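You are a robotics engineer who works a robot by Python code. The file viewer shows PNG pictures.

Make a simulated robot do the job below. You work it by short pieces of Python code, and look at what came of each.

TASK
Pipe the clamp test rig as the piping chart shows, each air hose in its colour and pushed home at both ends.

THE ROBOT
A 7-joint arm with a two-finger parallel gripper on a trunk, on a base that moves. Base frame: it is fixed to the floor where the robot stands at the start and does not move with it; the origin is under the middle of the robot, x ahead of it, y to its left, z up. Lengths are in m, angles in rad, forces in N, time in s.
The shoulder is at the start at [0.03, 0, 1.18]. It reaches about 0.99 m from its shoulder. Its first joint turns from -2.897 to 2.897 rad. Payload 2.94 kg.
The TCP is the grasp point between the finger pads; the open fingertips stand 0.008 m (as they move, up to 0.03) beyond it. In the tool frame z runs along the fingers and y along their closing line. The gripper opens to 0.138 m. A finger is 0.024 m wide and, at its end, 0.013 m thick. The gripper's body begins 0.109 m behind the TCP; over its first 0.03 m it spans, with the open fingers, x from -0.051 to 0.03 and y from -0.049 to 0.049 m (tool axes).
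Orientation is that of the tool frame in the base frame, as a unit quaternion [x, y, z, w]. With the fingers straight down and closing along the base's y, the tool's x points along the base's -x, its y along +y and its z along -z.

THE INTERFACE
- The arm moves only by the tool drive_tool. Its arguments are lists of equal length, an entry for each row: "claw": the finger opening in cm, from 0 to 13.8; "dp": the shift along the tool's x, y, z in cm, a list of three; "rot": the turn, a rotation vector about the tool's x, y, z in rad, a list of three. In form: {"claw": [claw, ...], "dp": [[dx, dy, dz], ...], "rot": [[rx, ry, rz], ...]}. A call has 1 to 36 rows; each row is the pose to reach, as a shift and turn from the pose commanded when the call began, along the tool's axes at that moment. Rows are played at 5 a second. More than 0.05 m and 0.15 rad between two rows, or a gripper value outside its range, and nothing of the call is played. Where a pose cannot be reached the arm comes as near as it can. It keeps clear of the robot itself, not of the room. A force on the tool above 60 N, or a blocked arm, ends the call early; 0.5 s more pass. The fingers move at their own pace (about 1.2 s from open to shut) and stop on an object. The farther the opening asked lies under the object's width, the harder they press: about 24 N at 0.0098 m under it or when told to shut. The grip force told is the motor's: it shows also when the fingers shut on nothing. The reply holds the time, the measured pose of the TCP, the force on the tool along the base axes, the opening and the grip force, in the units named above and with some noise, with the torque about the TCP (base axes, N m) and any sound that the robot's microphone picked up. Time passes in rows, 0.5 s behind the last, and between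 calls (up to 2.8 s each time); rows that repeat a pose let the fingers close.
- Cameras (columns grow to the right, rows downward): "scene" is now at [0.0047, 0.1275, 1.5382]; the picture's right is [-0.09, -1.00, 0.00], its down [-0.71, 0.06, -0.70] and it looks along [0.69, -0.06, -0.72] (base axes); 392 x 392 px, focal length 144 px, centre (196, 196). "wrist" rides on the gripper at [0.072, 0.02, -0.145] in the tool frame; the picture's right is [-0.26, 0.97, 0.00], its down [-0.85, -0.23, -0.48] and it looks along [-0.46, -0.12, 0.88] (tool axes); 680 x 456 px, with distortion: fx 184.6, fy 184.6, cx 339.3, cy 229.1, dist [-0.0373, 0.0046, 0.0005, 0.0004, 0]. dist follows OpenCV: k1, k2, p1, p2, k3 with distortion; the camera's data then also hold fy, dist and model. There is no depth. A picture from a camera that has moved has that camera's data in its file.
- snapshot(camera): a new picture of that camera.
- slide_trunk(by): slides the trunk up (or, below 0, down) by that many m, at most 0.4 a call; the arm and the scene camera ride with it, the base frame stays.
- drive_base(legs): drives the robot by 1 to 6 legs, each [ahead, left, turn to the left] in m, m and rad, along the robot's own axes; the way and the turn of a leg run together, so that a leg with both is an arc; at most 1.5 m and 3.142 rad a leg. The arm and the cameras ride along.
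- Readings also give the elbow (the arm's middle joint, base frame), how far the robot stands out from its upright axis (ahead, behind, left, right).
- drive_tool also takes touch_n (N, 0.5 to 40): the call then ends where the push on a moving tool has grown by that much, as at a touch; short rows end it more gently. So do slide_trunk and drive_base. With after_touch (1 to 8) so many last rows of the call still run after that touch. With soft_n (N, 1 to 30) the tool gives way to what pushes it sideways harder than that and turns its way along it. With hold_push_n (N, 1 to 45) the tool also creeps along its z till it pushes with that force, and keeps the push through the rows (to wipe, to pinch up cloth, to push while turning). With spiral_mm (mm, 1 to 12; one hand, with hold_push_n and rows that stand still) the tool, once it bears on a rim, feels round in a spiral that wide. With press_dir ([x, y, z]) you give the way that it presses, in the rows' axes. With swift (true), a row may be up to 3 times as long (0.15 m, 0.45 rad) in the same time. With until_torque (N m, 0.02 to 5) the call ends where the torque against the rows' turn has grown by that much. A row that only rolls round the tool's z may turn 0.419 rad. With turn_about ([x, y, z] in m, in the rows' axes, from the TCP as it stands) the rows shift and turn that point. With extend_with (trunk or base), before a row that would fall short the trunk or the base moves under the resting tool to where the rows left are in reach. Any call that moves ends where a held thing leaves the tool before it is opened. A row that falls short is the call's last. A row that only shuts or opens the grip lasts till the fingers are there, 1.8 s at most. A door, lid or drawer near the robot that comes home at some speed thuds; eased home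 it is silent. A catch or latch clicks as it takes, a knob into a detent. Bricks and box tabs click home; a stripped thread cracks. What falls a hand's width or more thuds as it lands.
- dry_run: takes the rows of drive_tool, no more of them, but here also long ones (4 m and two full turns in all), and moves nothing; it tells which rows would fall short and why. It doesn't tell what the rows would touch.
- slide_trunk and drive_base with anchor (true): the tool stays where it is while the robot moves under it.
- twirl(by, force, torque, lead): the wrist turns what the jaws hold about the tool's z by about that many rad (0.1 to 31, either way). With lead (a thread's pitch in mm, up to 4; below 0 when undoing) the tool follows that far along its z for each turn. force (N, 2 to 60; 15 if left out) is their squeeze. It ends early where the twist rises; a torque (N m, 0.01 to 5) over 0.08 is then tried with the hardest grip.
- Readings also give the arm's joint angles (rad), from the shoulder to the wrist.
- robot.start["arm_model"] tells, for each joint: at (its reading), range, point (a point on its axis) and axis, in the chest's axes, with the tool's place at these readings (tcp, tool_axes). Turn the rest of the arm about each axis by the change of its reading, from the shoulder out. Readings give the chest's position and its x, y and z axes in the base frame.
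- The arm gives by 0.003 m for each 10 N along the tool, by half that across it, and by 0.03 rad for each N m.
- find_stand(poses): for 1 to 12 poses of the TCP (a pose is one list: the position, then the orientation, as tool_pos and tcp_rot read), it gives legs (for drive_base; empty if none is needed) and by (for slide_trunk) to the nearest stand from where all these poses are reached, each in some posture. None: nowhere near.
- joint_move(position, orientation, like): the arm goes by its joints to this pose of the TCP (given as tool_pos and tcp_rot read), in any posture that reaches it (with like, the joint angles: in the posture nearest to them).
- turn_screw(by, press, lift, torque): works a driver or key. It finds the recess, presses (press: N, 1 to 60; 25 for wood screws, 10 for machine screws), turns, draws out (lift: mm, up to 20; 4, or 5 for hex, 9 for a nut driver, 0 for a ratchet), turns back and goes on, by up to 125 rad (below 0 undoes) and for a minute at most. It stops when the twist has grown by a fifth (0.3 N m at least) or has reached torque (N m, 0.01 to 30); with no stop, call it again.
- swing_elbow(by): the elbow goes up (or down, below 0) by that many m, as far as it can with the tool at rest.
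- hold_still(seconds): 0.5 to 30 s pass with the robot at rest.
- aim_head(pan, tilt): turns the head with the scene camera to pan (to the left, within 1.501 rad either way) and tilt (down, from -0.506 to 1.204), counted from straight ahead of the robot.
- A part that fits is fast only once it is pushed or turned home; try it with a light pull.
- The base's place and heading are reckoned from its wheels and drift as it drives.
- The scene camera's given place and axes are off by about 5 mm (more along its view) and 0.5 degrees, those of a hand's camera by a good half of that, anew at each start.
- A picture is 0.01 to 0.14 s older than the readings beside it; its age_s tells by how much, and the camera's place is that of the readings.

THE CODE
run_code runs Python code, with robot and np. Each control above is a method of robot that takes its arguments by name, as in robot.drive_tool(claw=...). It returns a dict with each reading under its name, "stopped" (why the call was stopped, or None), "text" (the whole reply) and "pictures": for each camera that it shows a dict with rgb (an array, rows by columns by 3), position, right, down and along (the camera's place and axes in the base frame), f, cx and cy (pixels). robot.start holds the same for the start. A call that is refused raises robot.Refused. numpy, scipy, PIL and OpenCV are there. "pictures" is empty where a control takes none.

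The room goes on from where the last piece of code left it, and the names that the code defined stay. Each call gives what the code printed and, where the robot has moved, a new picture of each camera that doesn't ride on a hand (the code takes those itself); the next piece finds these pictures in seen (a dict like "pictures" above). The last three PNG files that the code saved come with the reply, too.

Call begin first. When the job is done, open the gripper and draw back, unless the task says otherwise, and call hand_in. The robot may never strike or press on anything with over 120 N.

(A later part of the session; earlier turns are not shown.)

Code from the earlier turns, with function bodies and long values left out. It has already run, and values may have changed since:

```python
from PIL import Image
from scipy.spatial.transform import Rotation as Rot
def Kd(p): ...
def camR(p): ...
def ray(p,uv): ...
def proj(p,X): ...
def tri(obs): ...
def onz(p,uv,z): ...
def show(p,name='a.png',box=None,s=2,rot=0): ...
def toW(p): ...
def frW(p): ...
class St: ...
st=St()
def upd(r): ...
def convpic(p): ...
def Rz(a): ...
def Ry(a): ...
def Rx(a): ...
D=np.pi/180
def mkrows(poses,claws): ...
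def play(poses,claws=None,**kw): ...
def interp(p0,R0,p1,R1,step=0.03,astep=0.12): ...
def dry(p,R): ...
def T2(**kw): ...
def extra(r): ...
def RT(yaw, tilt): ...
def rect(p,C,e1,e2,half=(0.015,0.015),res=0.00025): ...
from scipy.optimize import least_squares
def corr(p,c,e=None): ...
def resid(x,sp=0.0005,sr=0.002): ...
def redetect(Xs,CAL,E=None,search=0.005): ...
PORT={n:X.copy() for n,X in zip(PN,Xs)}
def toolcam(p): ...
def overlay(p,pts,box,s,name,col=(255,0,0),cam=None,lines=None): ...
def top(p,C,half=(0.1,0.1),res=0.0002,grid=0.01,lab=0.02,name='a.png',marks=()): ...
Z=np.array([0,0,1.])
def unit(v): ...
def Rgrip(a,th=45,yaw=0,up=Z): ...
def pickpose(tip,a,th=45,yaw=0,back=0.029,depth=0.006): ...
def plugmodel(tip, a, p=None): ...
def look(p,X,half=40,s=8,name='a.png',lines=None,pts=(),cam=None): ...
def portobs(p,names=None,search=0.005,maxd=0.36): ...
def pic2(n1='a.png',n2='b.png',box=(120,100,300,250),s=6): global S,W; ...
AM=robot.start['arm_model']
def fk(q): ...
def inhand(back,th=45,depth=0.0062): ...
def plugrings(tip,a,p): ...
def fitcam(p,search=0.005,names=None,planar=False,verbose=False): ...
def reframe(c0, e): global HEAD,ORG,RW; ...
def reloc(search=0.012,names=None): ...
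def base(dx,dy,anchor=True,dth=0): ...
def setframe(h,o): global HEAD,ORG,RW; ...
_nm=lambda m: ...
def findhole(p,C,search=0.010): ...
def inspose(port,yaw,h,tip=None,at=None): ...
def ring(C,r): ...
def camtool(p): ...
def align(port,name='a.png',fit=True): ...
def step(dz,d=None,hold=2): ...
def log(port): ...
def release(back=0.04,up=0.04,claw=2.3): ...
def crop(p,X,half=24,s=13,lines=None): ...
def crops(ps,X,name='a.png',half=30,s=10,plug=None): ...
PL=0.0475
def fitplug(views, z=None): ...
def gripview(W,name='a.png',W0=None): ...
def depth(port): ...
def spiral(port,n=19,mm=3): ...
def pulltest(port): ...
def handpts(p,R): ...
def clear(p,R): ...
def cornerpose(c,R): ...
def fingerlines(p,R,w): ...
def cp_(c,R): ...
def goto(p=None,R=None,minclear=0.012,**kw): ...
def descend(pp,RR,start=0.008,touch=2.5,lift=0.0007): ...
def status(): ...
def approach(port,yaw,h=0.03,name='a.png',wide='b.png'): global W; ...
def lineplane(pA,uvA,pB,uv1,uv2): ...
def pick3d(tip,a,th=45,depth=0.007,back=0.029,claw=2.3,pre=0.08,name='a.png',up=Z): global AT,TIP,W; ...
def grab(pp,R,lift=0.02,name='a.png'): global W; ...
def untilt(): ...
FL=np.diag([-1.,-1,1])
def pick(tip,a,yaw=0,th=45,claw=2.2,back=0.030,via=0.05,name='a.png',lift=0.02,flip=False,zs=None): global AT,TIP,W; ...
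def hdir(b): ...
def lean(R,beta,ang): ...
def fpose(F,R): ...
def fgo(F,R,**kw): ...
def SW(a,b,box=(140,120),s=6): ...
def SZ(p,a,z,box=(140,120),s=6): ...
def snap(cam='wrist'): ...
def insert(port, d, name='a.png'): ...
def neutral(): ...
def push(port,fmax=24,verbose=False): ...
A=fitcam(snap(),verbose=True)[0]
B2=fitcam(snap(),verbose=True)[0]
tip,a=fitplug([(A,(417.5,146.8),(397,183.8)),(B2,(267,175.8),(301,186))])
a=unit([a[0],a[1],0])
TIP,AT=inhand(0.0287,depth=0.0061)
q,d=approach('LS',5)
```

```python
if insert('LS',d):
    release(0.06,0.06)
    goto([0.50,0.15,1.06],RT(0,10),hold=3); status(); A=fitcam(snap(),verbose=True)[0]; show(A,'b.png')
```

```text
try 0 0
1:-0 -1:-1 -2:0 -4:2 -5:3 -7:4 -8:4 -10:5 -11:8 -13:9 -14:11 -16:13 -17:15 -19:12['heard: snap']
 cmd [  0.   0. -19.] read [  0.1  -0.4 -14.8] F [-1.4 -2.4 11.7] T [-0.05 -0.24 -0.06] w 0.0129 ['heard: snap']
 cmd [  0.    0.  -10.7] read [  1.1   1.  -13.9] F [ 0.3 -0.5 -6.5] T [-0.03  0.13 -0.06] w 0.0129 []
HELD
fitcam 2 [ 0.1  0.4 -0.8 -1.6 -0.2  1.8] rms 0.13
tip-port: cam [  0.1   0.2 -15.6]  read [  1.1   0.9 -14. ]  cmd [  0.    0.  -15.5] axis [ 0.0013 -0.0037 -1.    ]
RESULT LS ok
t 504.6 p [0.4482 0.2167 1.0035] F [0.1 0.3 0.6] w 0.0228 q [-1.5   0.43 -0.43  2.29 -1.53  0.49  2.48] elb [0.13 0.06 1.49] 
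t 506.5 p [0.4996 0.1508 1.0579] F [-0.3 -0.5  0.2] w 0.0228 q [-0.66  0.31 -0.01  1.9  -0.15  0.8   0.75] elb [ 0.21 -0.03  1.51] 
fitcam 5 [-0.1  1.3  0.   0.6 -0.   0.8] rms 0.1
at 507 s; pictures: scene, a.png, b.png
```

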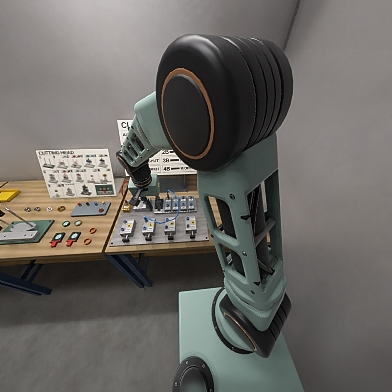

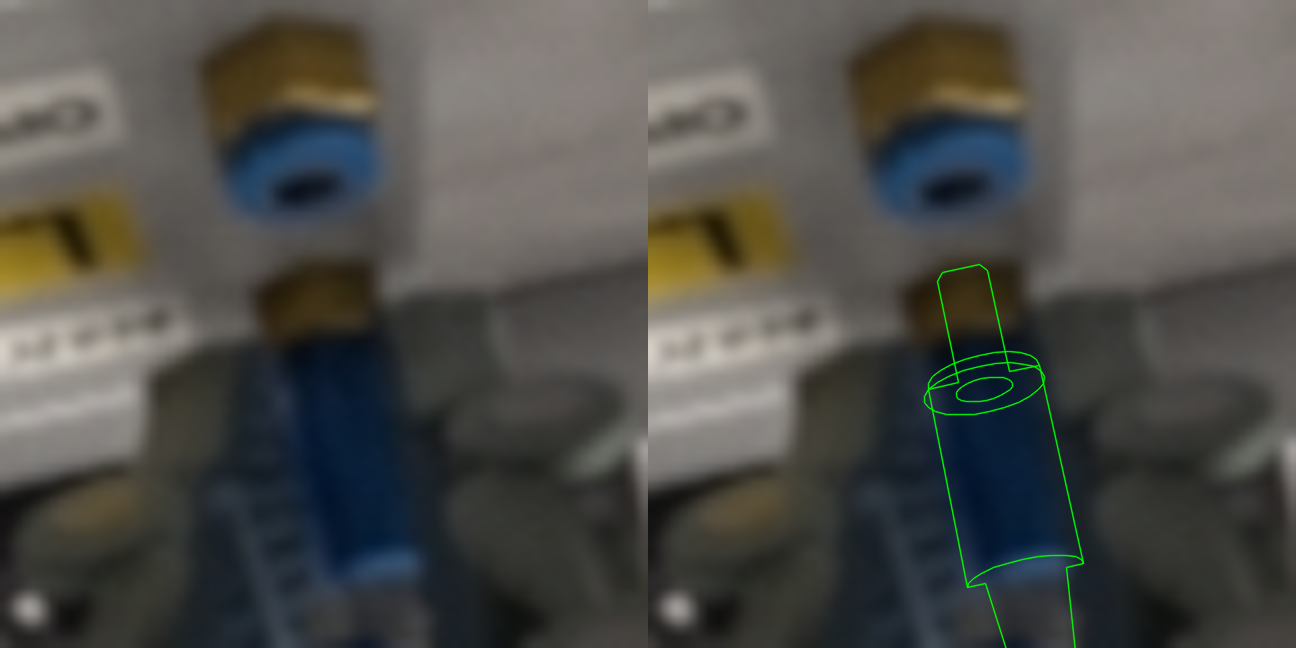

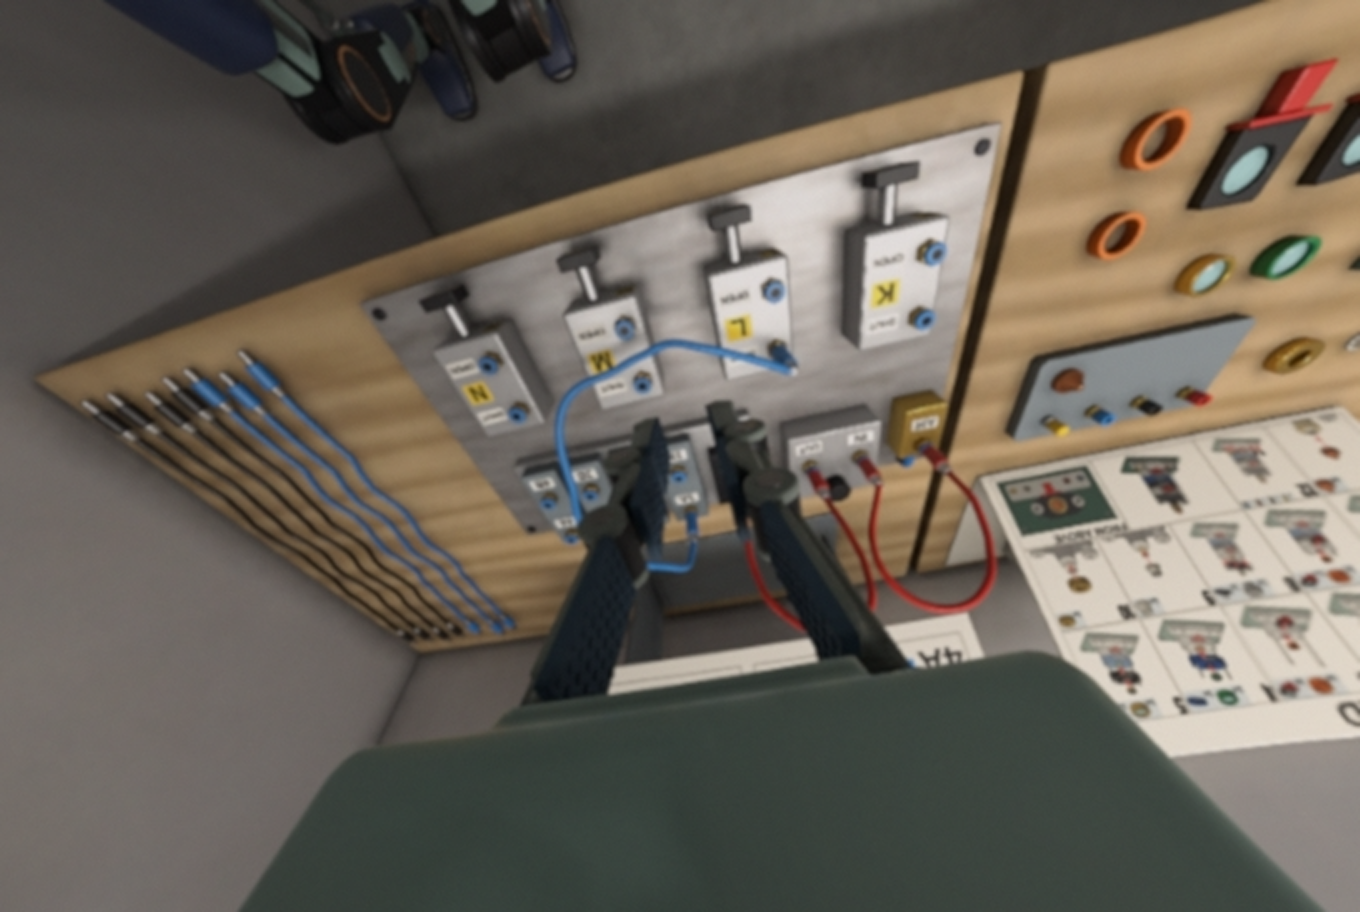

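```python
goto([0.50,-0.05,1.10],RT(20,15)); 
goto([0.58,-0.14,1.06],RT(70,30),hold=3); status(); B2=fitcam(snap(),verbose=True)[0]; show(B2,'a.png'); S=snap('scene'); show(S,'b.png',box=(110,150,220,250),s=9)
```

```text
t 510.7 p [ 0.5798 -0.1394  1.059 ] F [ 0.3 -0.7  0.3] w 0.0228 q [ 0.19  0.4  -0.18  1.89  0.73  1.   -2.02] elb [ 0.27 -0.15  1.5 ] 
fitcam 2 [-0.6  0.3  0.1  0.2 -0.1  1.3] rms 0.07
at 511 s; pictures: scene, a.png, b.png
```

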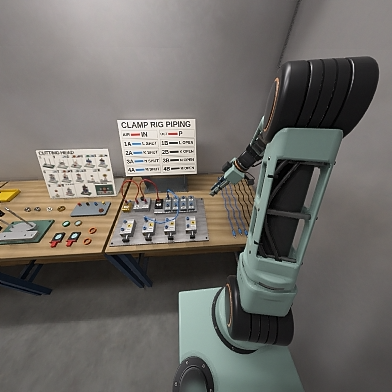

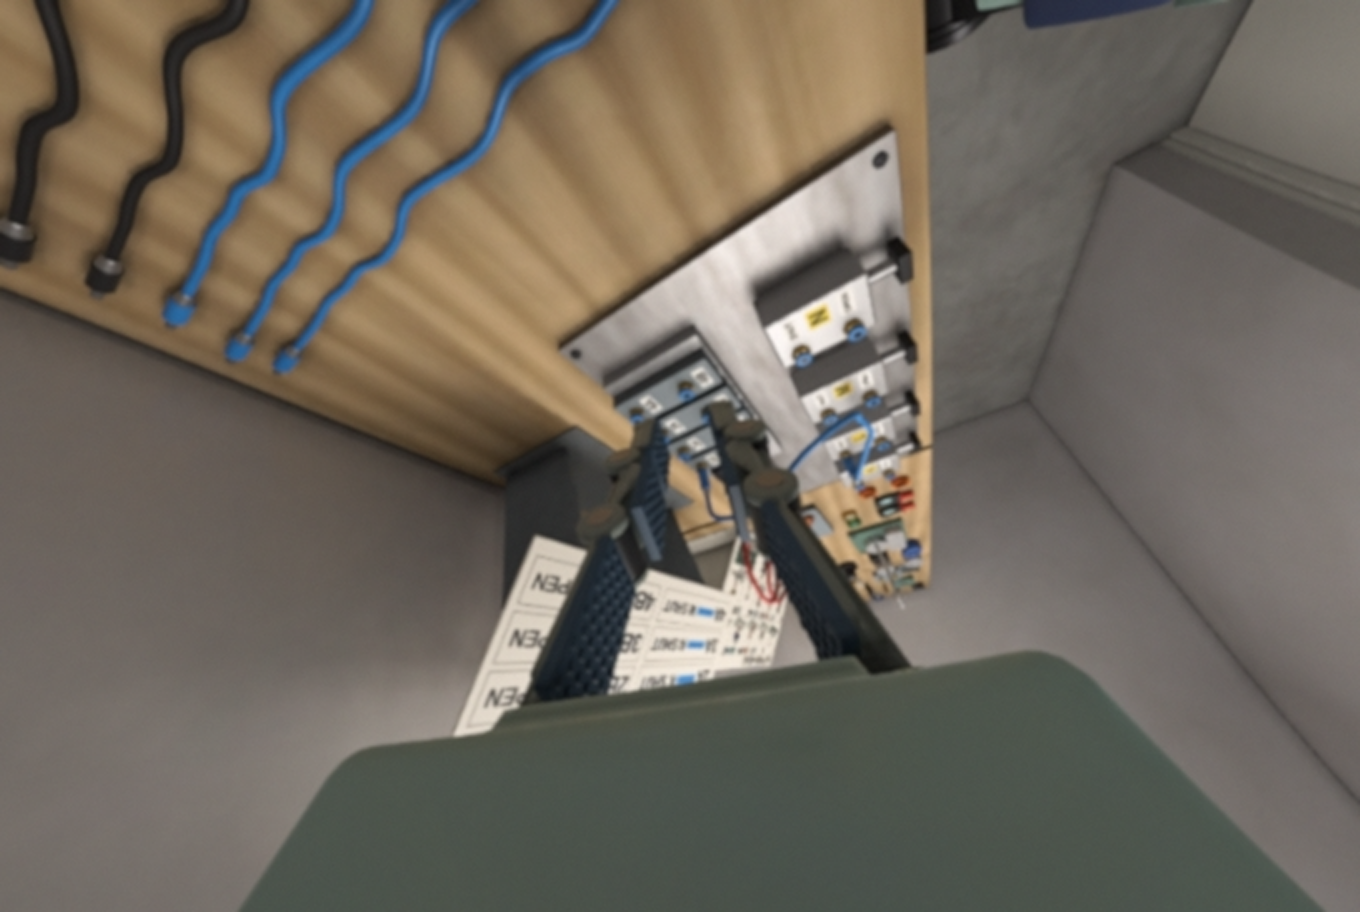

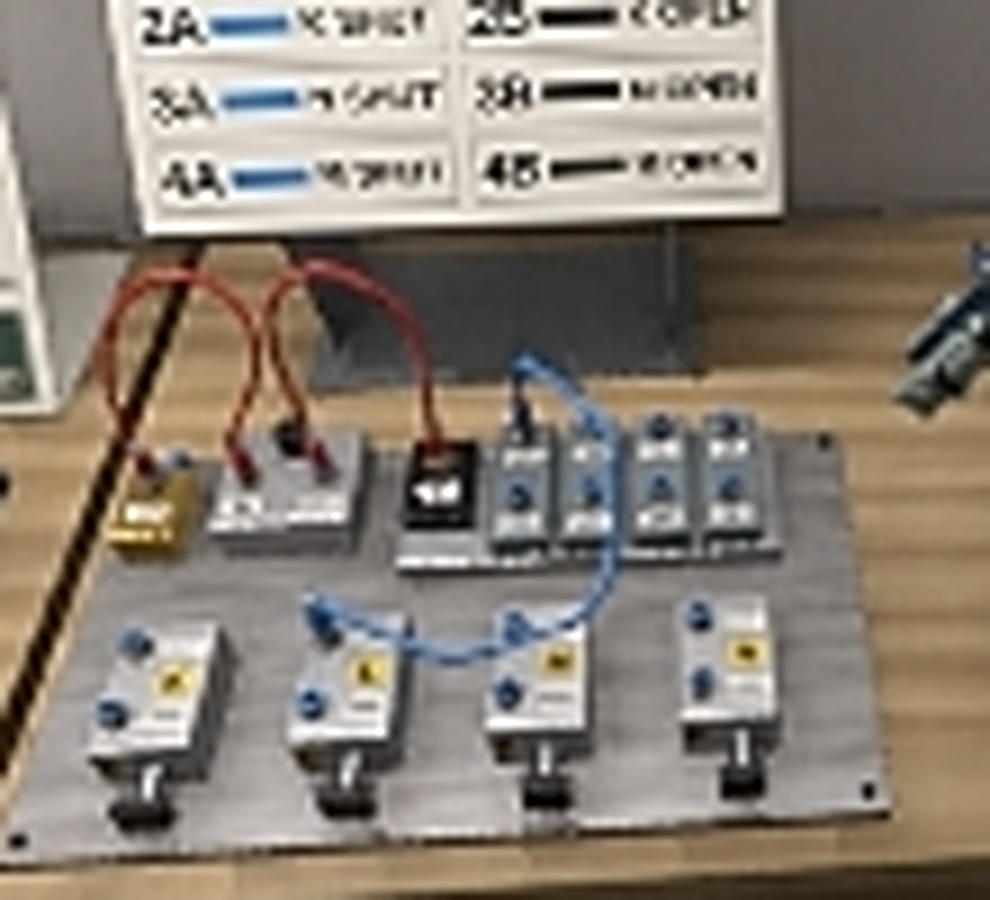

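```python
R=RT(0,5)
goto([0.575,-0.04,1.03],R,claw=0); goto([0.575,-0.03,0.955],R,step=0.015); status()
r=goto([0.585,0.12,0.955],R,step=0.01,touch_n=4); status(); W=snap(); show(W,'a.png',s=1)
if not r['stopped']:
    r=goto([0.595,0.27,0.955],R,step=0.01,touch_n=4); status()
W2=snap(); Image.fromarray(np.hstack([W['rgb'],W2['rgb']])).save('a.png')
```

```text
t 515.1 p [ 0.5743 -0.0284  0.9536] F [ 0.3 -0.2  0.3] w 0.0 q [-0.57  0.57 -0.47  1.92  0.39  0.65 -0.12] elb [ 0.3  -0.01  1.46] 
t 521.5 p [0.5847 0.1211 0.9526] F [ 0.1  0.  -0.3] w 0.0 q [-0.81  0.7  -0.45  1.7   0.36  0.76  0.21] elb [0.29 0.05 1.43] 
t 528.0 p [0.5958 0.2703 0.9533] F [ 0.6 -0.7  0.6] w 0.0 q [-0.95  0.92 -0.45  1.27  0.37  0.97  0.48] elb [0.29 0.13 1.37]
at 528 s; pictures: scene, a.png
```

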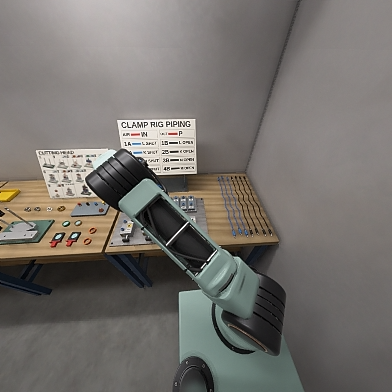

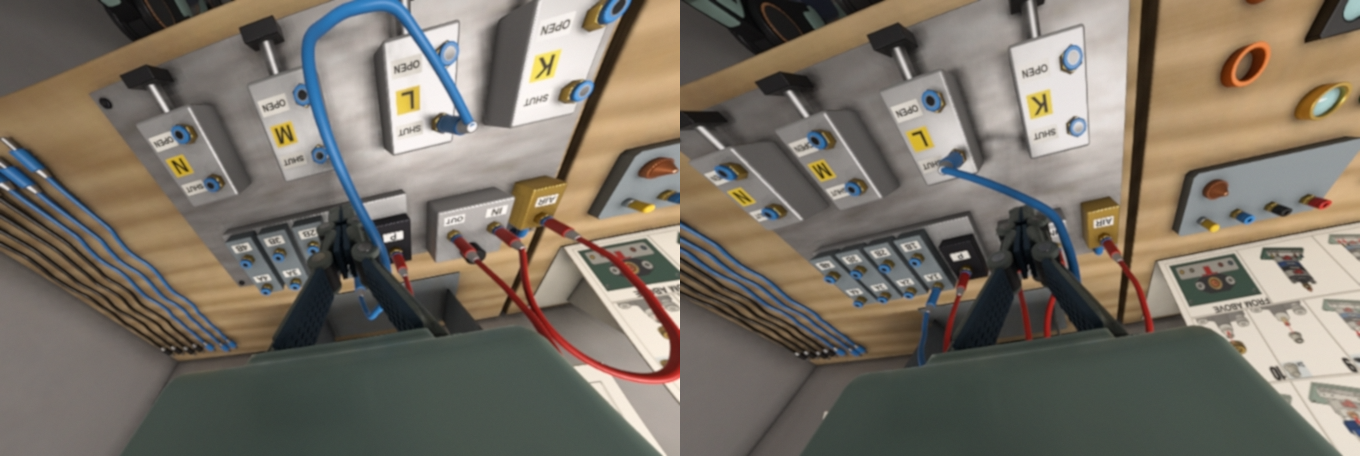

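```python
goto([0.58,0.14,0.96],R,step=0.015); goto([0.56,0.02,1.03],R,step=0.02)
goto([0.58,-0.12,1.06],RT(60,25),hold=8); status(); S=snap('scene'); show(S,'b.png',box=(110,150,220,250),s=8)
```

```text
t 535.9 p [ 0.5789 -0.1191  1.0589] F [-0.7 -0.2 -0.5] w 0.0 q [ 0.    0.33 -0.27  1.96  0.69  0.86 -1.76] elb [ 0.25 -0.13  1.51]
at 536 s; pictures: scene, b.png
```

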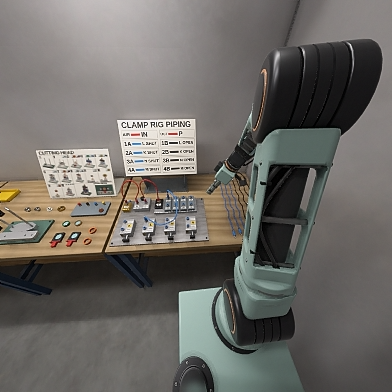

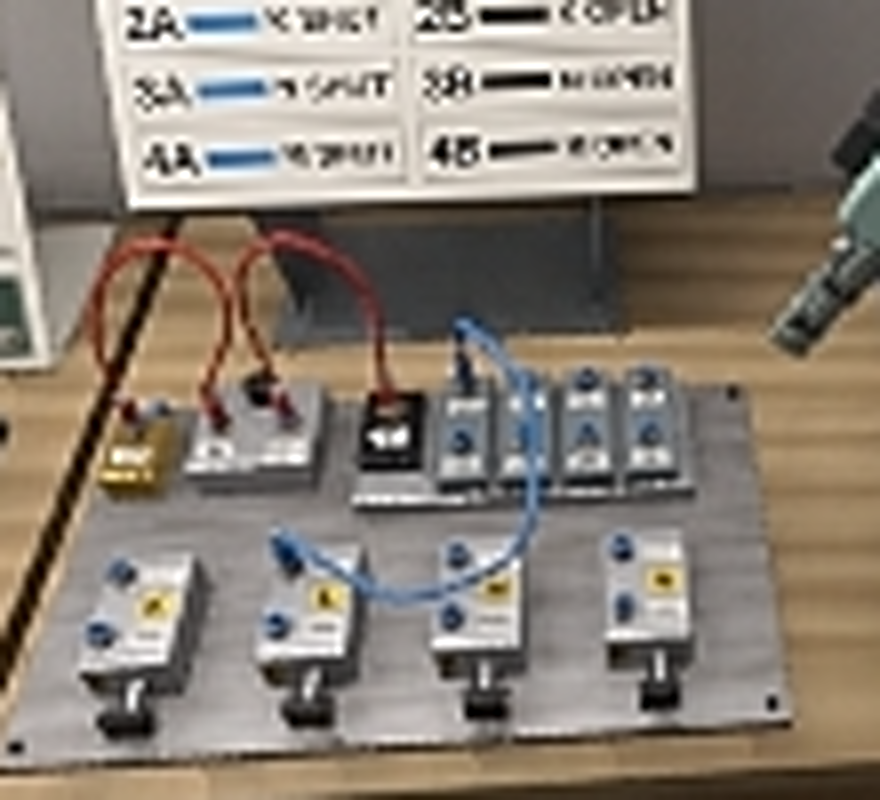

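```python
def prepick(tip,a,yaw=0,th=45,flip=True,claw=2.0,via=0.03,name='a.png',gain=1.6):
    global W
    pp,RR=pickpose(tip,a,th=th,yaw=yaw,back=0.030,depth=0.0065)
    if flip: RR=RR@FL
    goto(pp+Z*(via+0.04),RR,claw=claw); goto(pp+Z*via,RR,step=0.02,hold=3); status(); W=snap()
    Wb=dict(W); Wb['rgb']=np.clip(W['rgb'].astype(float)*gain,0,255).astype(np.uint8)
    tp,tR=camtool(W); print('cam-cmd',((tp-st.cp)*1000).round(1))
    crops([Wb],tip-a*0.024,plug=(tip,a),half=40,s=8,name=name)
tip=np.array([0.9245,-0.3552,0.856]); a=unit([1,-0.05,0])
goto([0.72,-0.26,1.0],RT(10,35))
prepick(tip,a)
```

```text
t 541.1 p [ 0.8798 -0.3549  0.9085] F [-0.3  0.2  0.2] w 0.0199 q [ 0.26  1.14 -0.21  1.14  1.39  0.35 -1.45] elb [ 0.43 -0.21  1.3 ] 
cam-cmd [-2.5 -2.7  0.6]
at 541 s; pictures: scene, a.png
```

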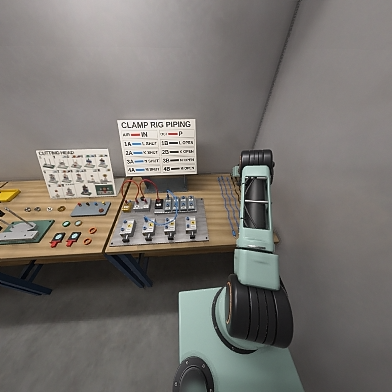

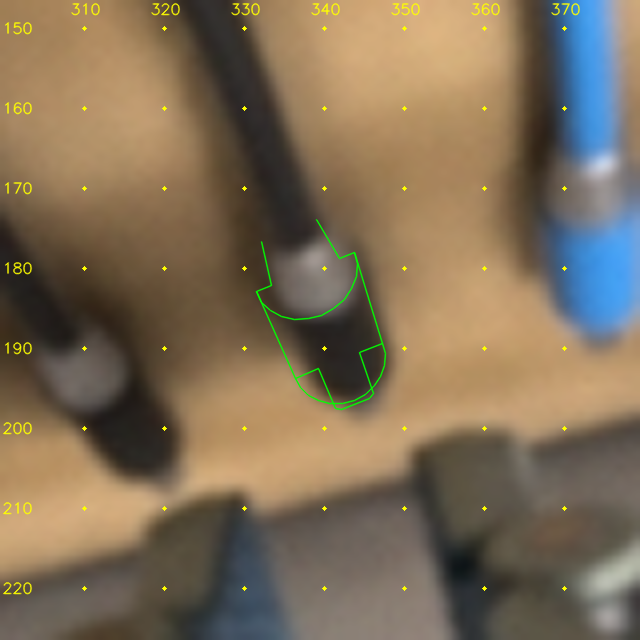

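```python
def play(poses,claws=None,**kw):
    if claws is None: claws=[st.claw]*len(poses)
    r=upd(robot.drive_tool(**mkrows(poses,claws),**kw)); st.claw=claws[-1]
    ex=[e for e in extra(r) if 'changed by as much as was asked' not in e]
    if ex: print('  >>',ex)
    p,R=poses[-1]; p=np.array(p,float)
    e=np.linalg.norm(st.p-p); ea=Rot.from_matrix(R.T@st.R).magnitude()
    if r['stopped'] or e>0.005 or ea>0.03 or any(k in kw for k in('hold_push_n','soft_n')):
        st.cp=st.p.copy(); st.cR=st.R.copy()
        if not kw: print('  off by',round(e,4),round(ea,3),r['stopped'])
    elif np.linalg.norm(st.F)<2.2 and np.linalg.norm(p-st.cp)>0.004:
        st.cp=p+0.45*(st.p-p); st.cR=R@Rot.from_rotvec(0.3*Rot.from_matrix(R.T@st.R).as_rotvec()).as_matrix()
    else: st.cp=p; st.cR=R.copy()
    return r
st.cp=0.5*(st.p+camtool(W)[0])
tip[1]+=0.0006
ok=pick(tip,a,flip=True,claw=2.0,via=0.025); print(ok)
```

```text
pick [ 0.882  -0.3525  0.879 ] {'chart': np.float64(0.222), 'wall': np.float64(0.071), 'reach': np.float64(0.64)}
touch dz -0.0007
t 548.0 p [ 0.882  -0.352   0.8986] F [-0.2  0.7 -0.6] w 0.0133 q [ 0.27  1.16 -0.19  1.13  1.39  0.33 -1.46] elb [ 0.43 -0.21  1.29] 
True
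at 548 s; pictures: scene, a.png
```

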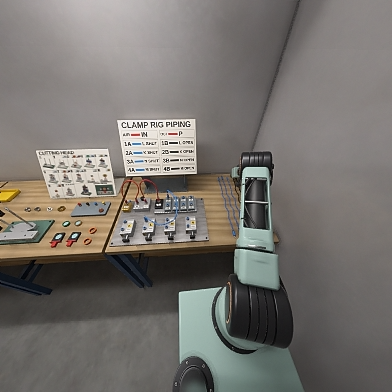

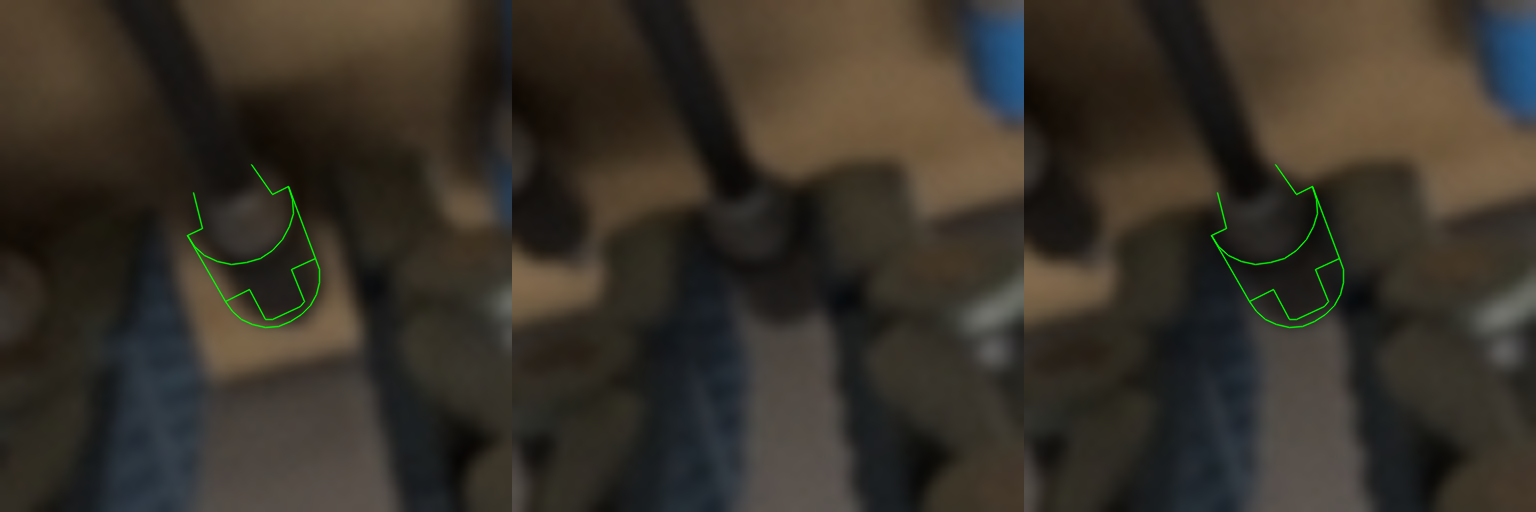

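```python
def liftarc(nearF,R,rad=0.418,amax=72):
    F0=st.cp+st.cR@(TIP-AT*PL); v=F0-nearF; h=unit([v[0],v[1],0]); r0=np.linalg.norm(v); a0=np.arctan2(v[2],np.hypot(v[0],v[1]))
    poses=[]
    for t in np.linspace(a0,amax*D,22)[1:]:
        rr=r0-0.02*(t/(amax*D))**2
        poses.append((fpose(nearF+rr*(h*np.cos(t)+Z*np.sin(t)),R),R))
    cs=[clear(*p_) for p_ in poses]; print('r0',r0,min(c['wall'] for c in cs),min(c['chart'] for c in cs),max(c['reach'] for c in cs),min(c['reach'] for c in cs))
    assert min(c['wall'] for c in cs)>0.012
    play(poses); status()
liftarc(np.array([0.457,-0.338,0.856]),st.cR.copy())
fgo([0.59,-0.335,1.34],st.cR.copy(),hold=2)
fgo([0.62,-0.12,1.33],st.cR.copy(),hold=6); pic2(box=(130,110,300,270),s=5)
```

```text
r0 0.42070825523405325 0.071 0.225 0.632 0.456
t 552.7 p [ 0.5852 -0.3406  1.2593] F [-0.2 -0.3  0.1] w 0.0133 q [ 0.01 -0.04 -0.61  1.95  0.65  0.63 -0.98] elb [ 0.11 -0.14  1.54] 
t 554.4 p [ 0.5948 -0.3346  1.363 ] F [ 0.  -0.1  0.3] w 0.0133 q [ 0.02 -0.06 -0.55  1.67  0.44  0.86 -0.7 ] elb [ 0.11 -0.13  1.54] 
t 558.3 p [ 0.6252 -0.1196  1.354 ] F [ 0.  -0.1 -0.6] w 0.0133 q [-0.34 -0.16 -0.28  1.8  -0.17  0.71  0.18] elb [ 0.08 -0.13  1.54]
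at 558 s; pictures: scene, a.png, b.png
```

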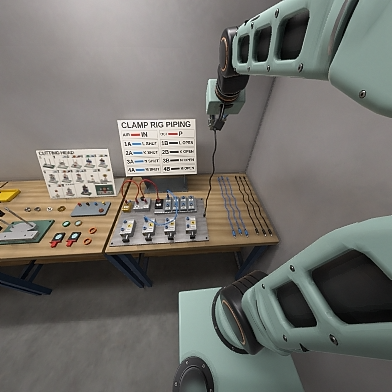

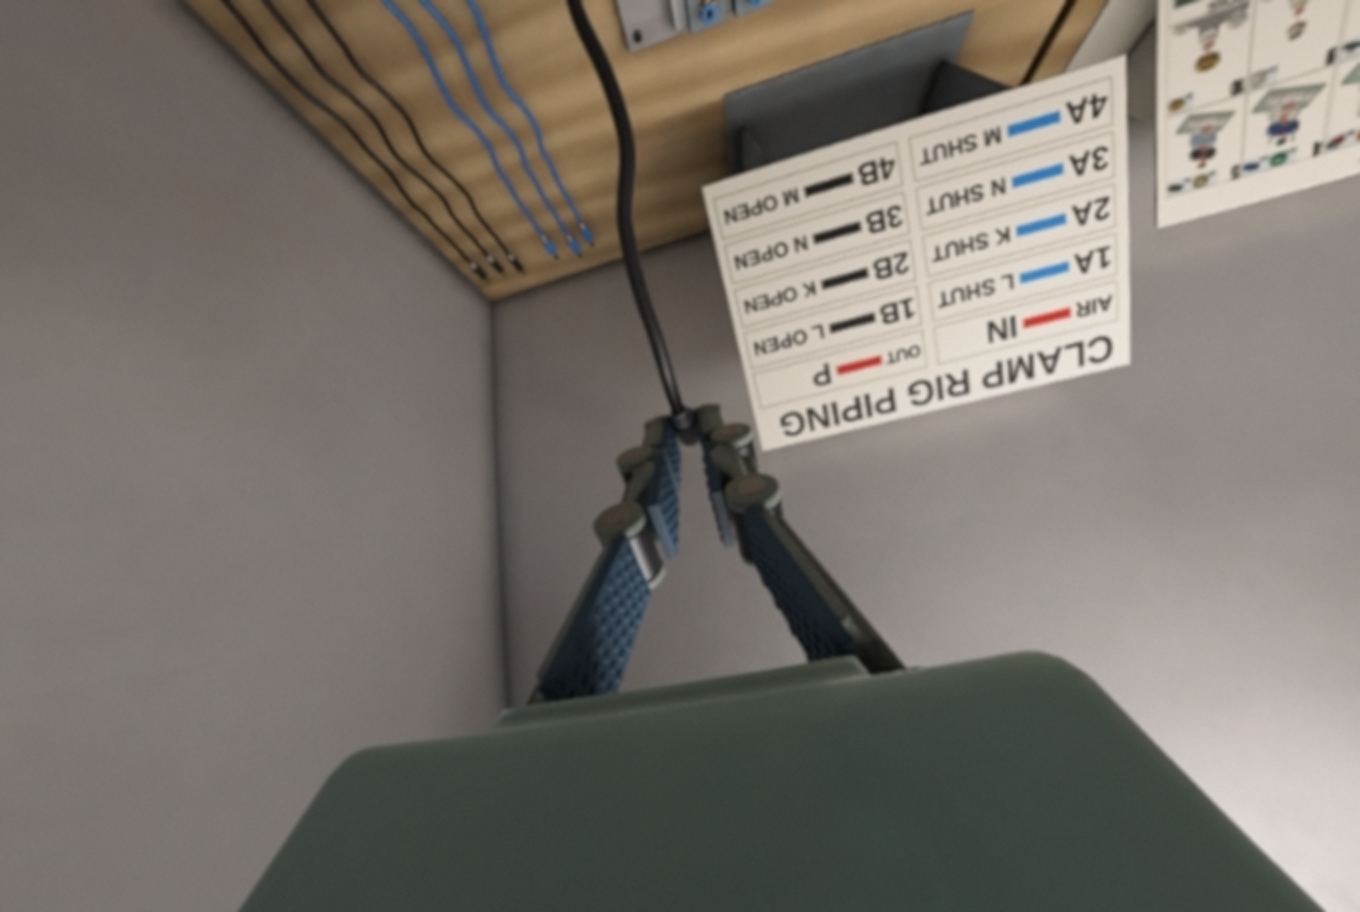

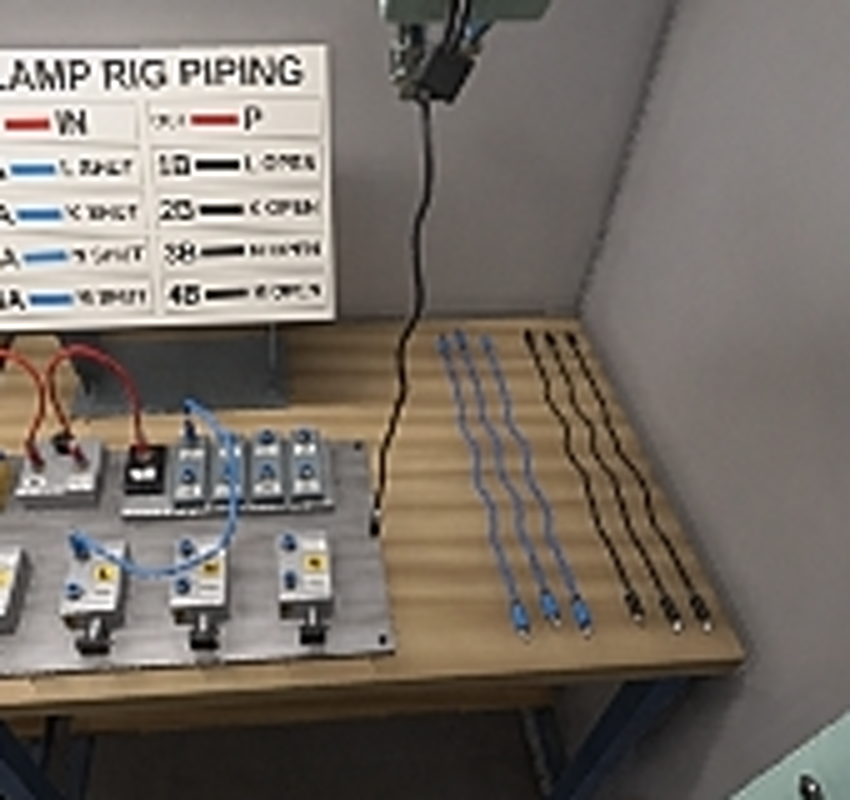

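```python
def rollpath(F0,F1,R0,phi,n=None):
    n=n or int(abs(phi)/7)+1
    return [(fpose(np.array(F0)+(np.array(F1)-F0)*k/n,R0@Rz(phi*D*k/n)),R0@Rz(phi*D*k/n)) for k in range(1,n+1)]
F0=st.cp+st.cR@(TIP-AT*PL)
poses=rollpath(F0,[0.56,-0.08,1.27],RT(0,45),-165)
print(robot.dry_run(**mkrows(poses,[0]*len(poses)))['text'])
p_,R_=inspose('B1',180,0.0); poses2=poses+interp(*poses[-1],p_,R_,0.1,0.3); print(robot.dry_run(**mkrows(poses2,[0]*len(poses2)))['text'])
```

```text
every row is in reach
would fall short: row 28 (row 28: joint 2, 6, 7 at its end (1 is at the shoulder); short by 0.022 m and 1.396 rad; another posture of the arm reaches the last pose; with extend_with the robot looks for a place from which the rows are in reach)
at 561 s; pictures: scene
```

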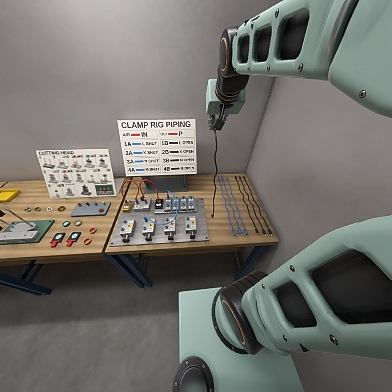

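```python
def dryposes(poses): return robot.dry_run(**mkrows(poses,[0]*len(poses)))['text']
def via(lst,n=3):
    out=[]
    for (F,R) in lst: out.append((fpose(F,R),R))
    return out
for yaw in (180,170,160):
    poses=rollpath(F0,[0.53,-0.04,1.27],RT(-10,45),-160,n=8)
    Rf=RT(yaw,-45); Fp=PORT['B1']+Z*PL
    poses+=via([([0.50,-0.05,1.21],lean(Rf,-120,10)),([0.55,0.0,1.15],lean(Rf,-120,10)),([0.60,0.05,1.07],lean(Rf,-120,5)),([0.62,0.07,1.0],Rf),(Fp,Rf),(Fp-Z*0.02,Rf)])
    print(yaw,dryposes(poses))
```

```text
180 would fall short: row 9, 10, 12, 13, 14 (row 9: joint 4 at its end (1 is at the shoulder); short by 0.004 m and 0.017 rad; another posture of the arm reaches the last pose; with extend_with the robot looks for a place from which the rows are in reach)
170 every row is in reach
160 would fall short: row 13, 14 (row 13: joint 1, 2 at its end (1 is at the shoulder); short by 0.033 m and 0.0 rad; another posture of the arm reaches the last pose; with extend_with the robot looks for a place from which the rows are in reach)
at 563 s; pictures: scene
```

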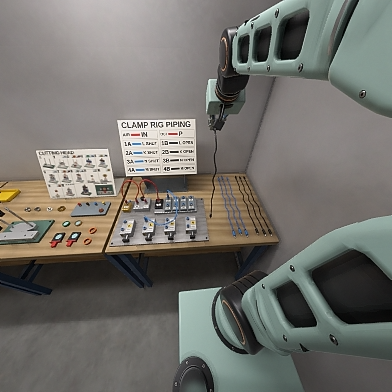

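```python
base(-0.10,0.0)
F0=st.cp+st.cR@(TIP-AT*PL)
for yaw in (180,170,160):
    poses=rollpath(F0,[0.53,-0.04,1.27],RT(-10,45),-160,n=8)
    Rf=RT(yaw,-45); Fp=PORT['B1']+Z*PL
    poses+=via([([0.50,-0.05,1.21],lean(Rf,-120,10)),([0.55,0.0,1.15],lean(Rf,-120,10)),([0.60,0.05,1.07],lean(Rf,-120,5)),([0.62,0.07,1.0],Rf),(Fp,Rf),(Fp-Z*0.02,Rf)])
    print(yaw,dryposes(poses))
```

```text
['cut short: leg 1'] chest [ 0.0656 -0.1165  1.1789]
t 563.2 p [ 0.6247 -0.1199  1.3543] F [-0.2 -0.6 -0.9] w 0.0133 q [-0.34 -0.14 -0.28  1.79 -0.17  0.71  0.18] elb [ 0.08 -0.14  1.54] 
180 would fall short: row 12, 13, 14 (row 12: joint 6, 7 at its end (1 is at the shoulder); short by 0.017 m and 1.449 rad; another posture of the arm reaches the last pose; with extend_with the robot looks for a place from which the rows are in reach)
170 every row is in reach
160 would fall short: row 13, 14 (row 13: joint 1, 2 at its end (1 is at the shoulder); short by 0.033 m and 0.0 rad; another posture of the arm reaches the last pose; with extend_with the robot looks for a place from which the rows are in reach)
at 563 s; pictures: scene
```

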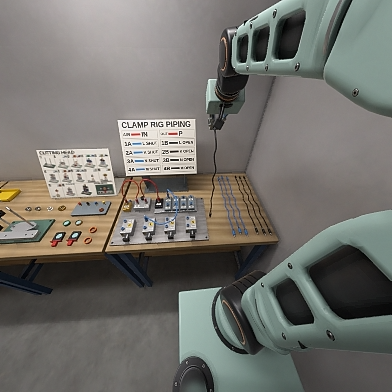

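```python
print(st.r['text'])
base(-0.09,0.0,anchor=False); print(st.r['stopped'])
```

```text
t: 563.2
tool_pos: [0.7061, 0.0519, 1.3543]
tcp_rot: [-0.241, 0.891, 0.1, 0.371]
contact_force: [0.1, -0.6, -0.9]
torque: [0.02, -0.04, -0.01]
width: 0.0133
grasp_force: 23.8
joint angles: [-0.339, -0.145, -0.279, 1.789, -0.166, 0.71, 0.176]
elbow: [0.2574, -0.2575, 1.5381]
trunk travel left (down, up): [-0.398, 0.055]
robot x, y, heading: [0.2367, -0.2497, 0.582]
stands out: [0.588, 0.283, 0.283, 0.283]
chest position: [0.2353, -0.2497, 1.1789]
chest axes: [[0.838, 0.5456, 0.0005], [-0.5456, 0.838, 0.0], [-0.0004, -0.0002, 1.0]]
head pan, tilt: [-0.087, 0.799]
cut short: leg 1
[] chest [-0.0207 -0.1173  1.1772]
t 564.7 p [ 0.5373 -0.1198  1.3526] F [ 0.5 -0.5  0. ] w 0.0133 q [-0.34 -0.14 -0.28  1.79 -0.17  0.71  0.18] elb [-0.01 -0.13  1.54] 
None
at 565 s; pictures: scene
```

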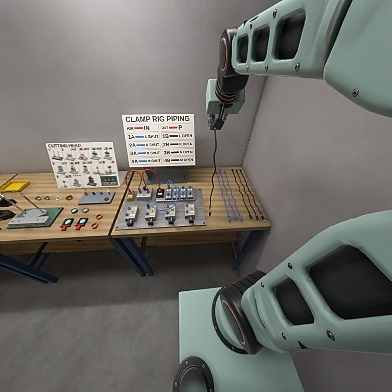

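```python
F0=st.cp+st.cR@(TIP-AT*PL)
for yaw in (190,180,170,160):
    poses=rollpath(F0,[0.53,-0.04,1.27],RT(-10,45),-160,n=8)
    Rf=RT(yaw,-45); Fp=PORT['B1']+Z*PL
    poses+=via([([0.50,-0.05,1.21],lean(Rf,-120,10)),([0.55,0.0,1.15],lean(Rf,-120,10)),([0.60,0.05,1.07],lean(Rf,-120,5)),([0.62,0.07,1.0],Rf),(Fp,Rf),(Fp-Z*0.02,Rf)])
    print(yaw,dryposes(poses))
LO_,HI_=np.array(AM['range']).T
def ik(p,R,q0,w=0.03):
    c=toW(st.r['chest position'])
    def f(q):
        pts,Rt,_=fk(q); return np.concatenate([(pts[7]+c-p)*10,Rot.from_matrix(R.T@Rt).as_rotvec()*2,(q-q0)*w])
    s=least_squares(f,np.clip(q0,LO_+1e-3,HI_-1e-3),bounds=(LO_,HI_)); return s.x,np.linalg.norm(s.fun[:6])
q=st.q.copy(); Rf=RT(170,-45)
poses=rollpath(F0,[0.53,-0.04,1.27],RT(-10,45),-160,n=8)+via([([0.50,-0.05,1.21],lean(Rf,-120,10)),([0.55,0.0,1.15],lean(Rf,-120,10)),([0.60,0.05,1.07],lean(Rf,-120,5)),([0.62,0.07,1.0],Rf),(Fp,Rf),(Fp-Z*0.02,Rf)])
for p_,R_ in poses:
    q,e=ik(p_,R_,q); print(q.round(2),round(e,3))
```

```text
190 every row is in reach
180 would fall short: row 12, 13, 14 (row 12: joint 2, 7 at its end (1 is at the shoulder); short by 0.014 m and 1.152 rad; another posture of the arm reaches the last pose; with extend_with the robot looks for a place from which the rows are in reach)
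170 every row is in reach
160 every row is in reach
[-0.36 -0.12 -0.2   1.8  -0.38  0.74  0.16] 0.0
[-0.4  -0.12 -0.19  1.82 -0.43  0.74 -0.11] 0.0
[-0.44 -0.12 -0.19  1.85 -0.48  0.73 -0.38] 0.0
[-0.48 -0.12 -0.19  1.89 -0.54  0.71 -0.65] 0.0
[-0.51 -0.12 -0.19  1.92 -0.58  0.7  -0.92] 0.0
[-0.54 -0.12 -0.19  1.96 -0.63  0.69 -1.2 ] 0.0
[-0.58 -0.12 -0.2   1.99 -0.67  0.67 -1.49] 0.0
[-0.61 -0.12 -0.21  2.02 -0.71  0.66 -1.79] 0.0
[-0.52 -0.22 -0.2   2.33 -1.02  0.34 -1.73] 0.001
[-0.56  0.07 -0.18  2.25 -1.52  0.3  -1.12] 0.003
[-0.61  0.39 -0.15  2.06 -1.64  0.36 -0.93] 0.001
[-0.63  0.6  -0.14  1.94 -1.65  0.4  -0.91] 0.0
[-0.67  0.75 -0.11  1.8  -1.61  0.45 -0.89] 0.0
[-0.67  0.8  -0.11  1.8  -1.68  0.45 -0.8 ] 0.0
at 568 s; pictures: scene
```

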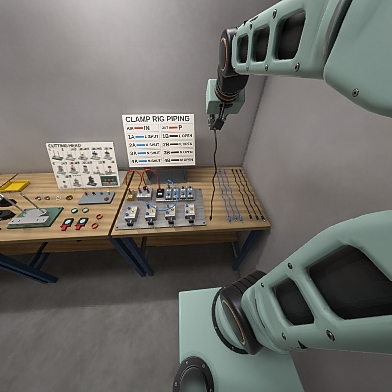

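```python
fgo([0.55,-0.04,1.32],RT(-10,45))
F0=st.cp+st.cR@(TIP-AT*PL)
poses=rollpath(F0,[0.53,-0.03,1.28],RT(-10,45),-160,n=24)
play(poses[:12]); status(); play(poses[12:]+[poses[-1]]*8); status(); pic2(box=(130,110,300,270),s=5)
print(st.cR@AT)
```

```text
>> ['stops so far: 1', "stopped in row 1: the arm was blocked (arm near the robot's body); the commanded pose is now the measured one"]
  off by 0.0815 0.127 stopped in row 1: the arm was blocked (arm near the robot's body); the commanded pose is now the measured one
t 571.0 p [ 0.5367 -0.1198  1.3527] F [-0.9  0.2  0.1] w 0.0133 q [-0.34 -0.14 -0.28  1.79 -0.17  0.71  0.18] elb [-0.01 -0.13  1.54] STOP
  >> ['stops so far: 2', "stopped in row 1: the arm was blocked (arm near the robot's body); the commanded pose is now the measured one"]
  off by 0.0756 1.309 stopped in row 1: the arm was blocked (arm near the robot's body); the commanded pose is now the measured one
t 571.6 p [ 0.5367 -0.1198  1.3527] F [ 0.5 -0.9 -0.3] w 0.0133 q [-0.34 -0.14 -0.28  1.79 -0.17  0.71  0.18] elb [-0.01 -0.13  1.54] STOP
Traceback (most recent call last):
  File "code108", line 5, in <module>
    play(poses[:12]); status(); play(poses[12:]+[poses[-1]]*8); status(); pic2(box=(130,110,300,270),s=5)
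                                ~~~~^^^^^^^^^^^^^^^^^^^^^^^^^^
  File "code101", line 4, in play
    r=upd(robot.drive_tool(**mkrows(poses,claws),**kw)); st.claw=claws[-1]
          ~~~~~~~~~~~~~~~~^^^^^^^^^^^^^^^^^^^^^^^^^^^^
Refused: row 1 steps farther than a row can; nothing moved
at 572 s; pictures: scene
```

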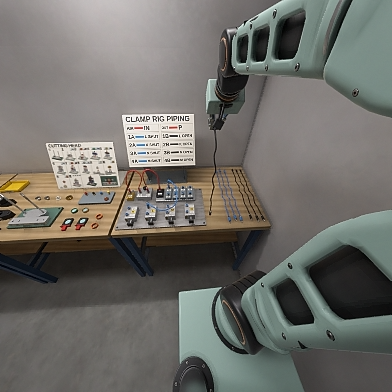

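```python
_play1=play
def play(poses,claws=None,**kw):
    r=_play1(poses,claws,**kw)
    if r['stopped'] and 'changed by as much as was asked' not in r['stopped'] and 'hold_push_n' not in kw:
        status(); raise RuntimeError(r['stopped'])
    return r
print(dry(st.cp+np.array([0.09,-0.02,-0.02]),st.cR))
goto(st.cp+np.array([0.09,-0.02,-0.02]),step=0.015); status()
```

```text
every row is in reach
  >> ['stops so far: 2']
t 576.3 p [ 0.6279 -0.1407  1.334 ] F [-0.2  0.5  0.1] w 0.0133 q [-0.27  0.12 -0.35  1.57  0.07  0.67 -0.04] elb [ 0.08 -0.11  1.53]
at 576 s; pictures: scene
```

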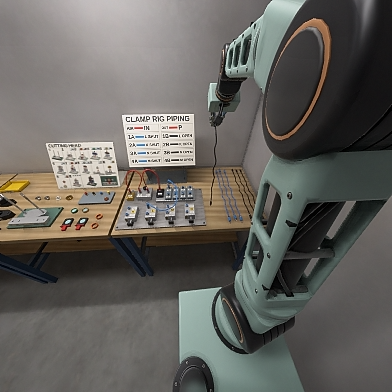

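```python
_e1=extra
def extra(r): return [l for l in _e1(r) if not l.startswith('stops so far')]
fgo([0.63,-0.10,1.30],RT(-10,45))
F0=st.cp+st.cR@(TIP-AT*PL)
poses=rollpath(F0,[0.62,-0.06,1.26],RT(-10,45),-160,n=24)
print(dryposes(poses))
play(poses[:12]); status(); play(poses[12:]+[poses[-1]]*8); status(); pic2(box=(130,110,300,270),s=5)
print(st.cR@AT)
```

```text
t 580.2 p [ 0.6358 -0.101   1.3253] F [0.9 0.  0. ] w 0.0133 q [-0.43  0.16 -0.37  1.55 -0.22  0.68  0.39] elb [ 0.09 -0.09  1.53] 
every row is in reach
t 583.0 p [ 0.6204 -0.0587  1.2906] F [-0.7 -0.9 -1. ] w 0.0133 q [-0.38  0.14 -0.19  1.66 -0.4   0.64 -0.78] elb [ 0.09 -0.09  1.53] 
t 587.1 p [ 0.5976 -0.049   1.255 ] F [-0.8  0.9 -0.5] w 0.0133 q [-0.29  0.11 -0.05  1.81 -0.56  0.56 -2.  ] elb [ 0.08 -0.1   1.53] 
[ 0.0722  0.2338 -0.9696]
at 587 s; pictures: scene, a.png, b.png
```

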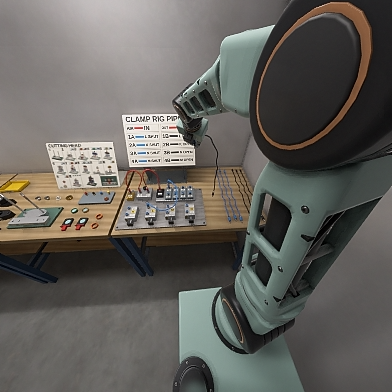

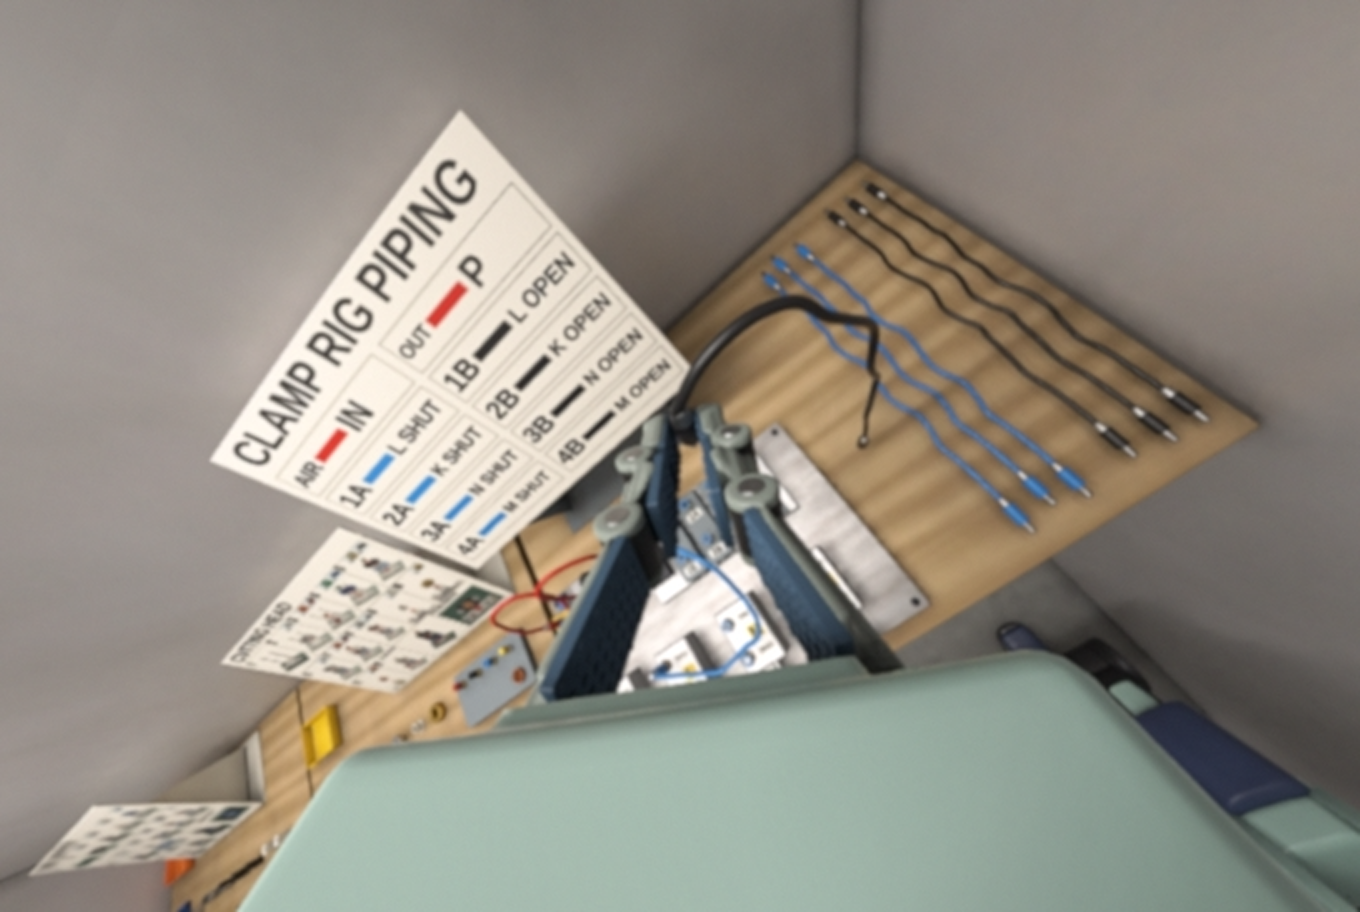

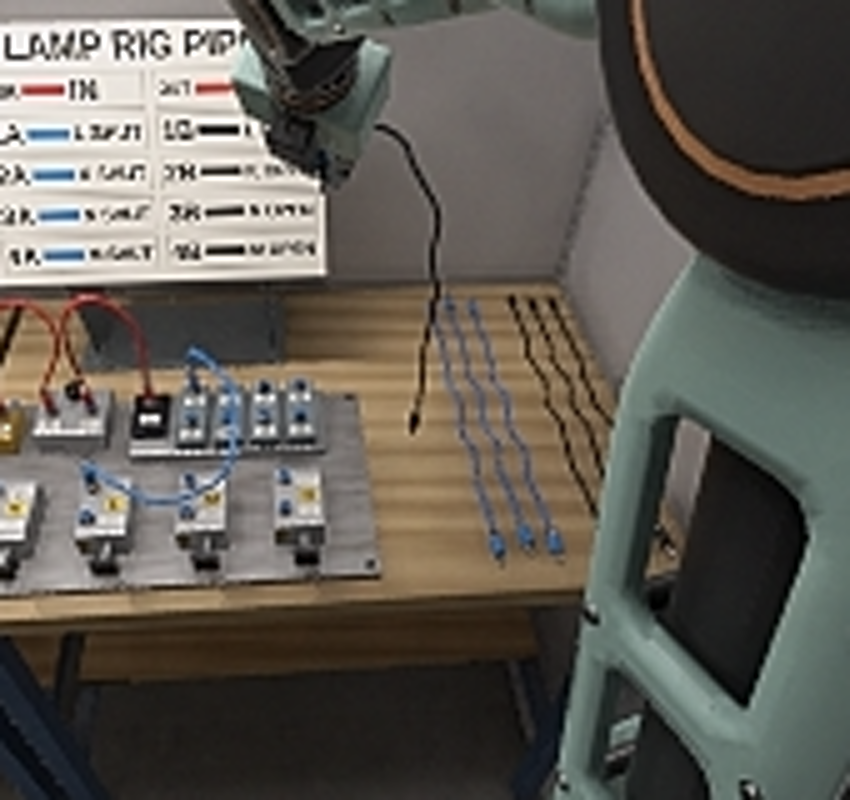

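```python
print(SW((415,413),(863,440),box=(130,110),s=5))
fgo([0.62,-0.06,1.26],RT(170,-45),hold=12); pic2(box=(130,110,300,270),s=5)
```

```text
(array([ 0.6056, -0.1623,  0.9228]), array([0.0006, 0.0006]))
t 593.1 p [ 0.5968 -0.0566  1.2543] F [-0.2 -0.3 -1.2] w 0.0133 q [-0.25  0.1  -0.02  1.82 -0.56  0.55 -2.35] elb [ 0.08 -0.1   1.54]
at 593 s; pictures: scene, a.png, b.png
```

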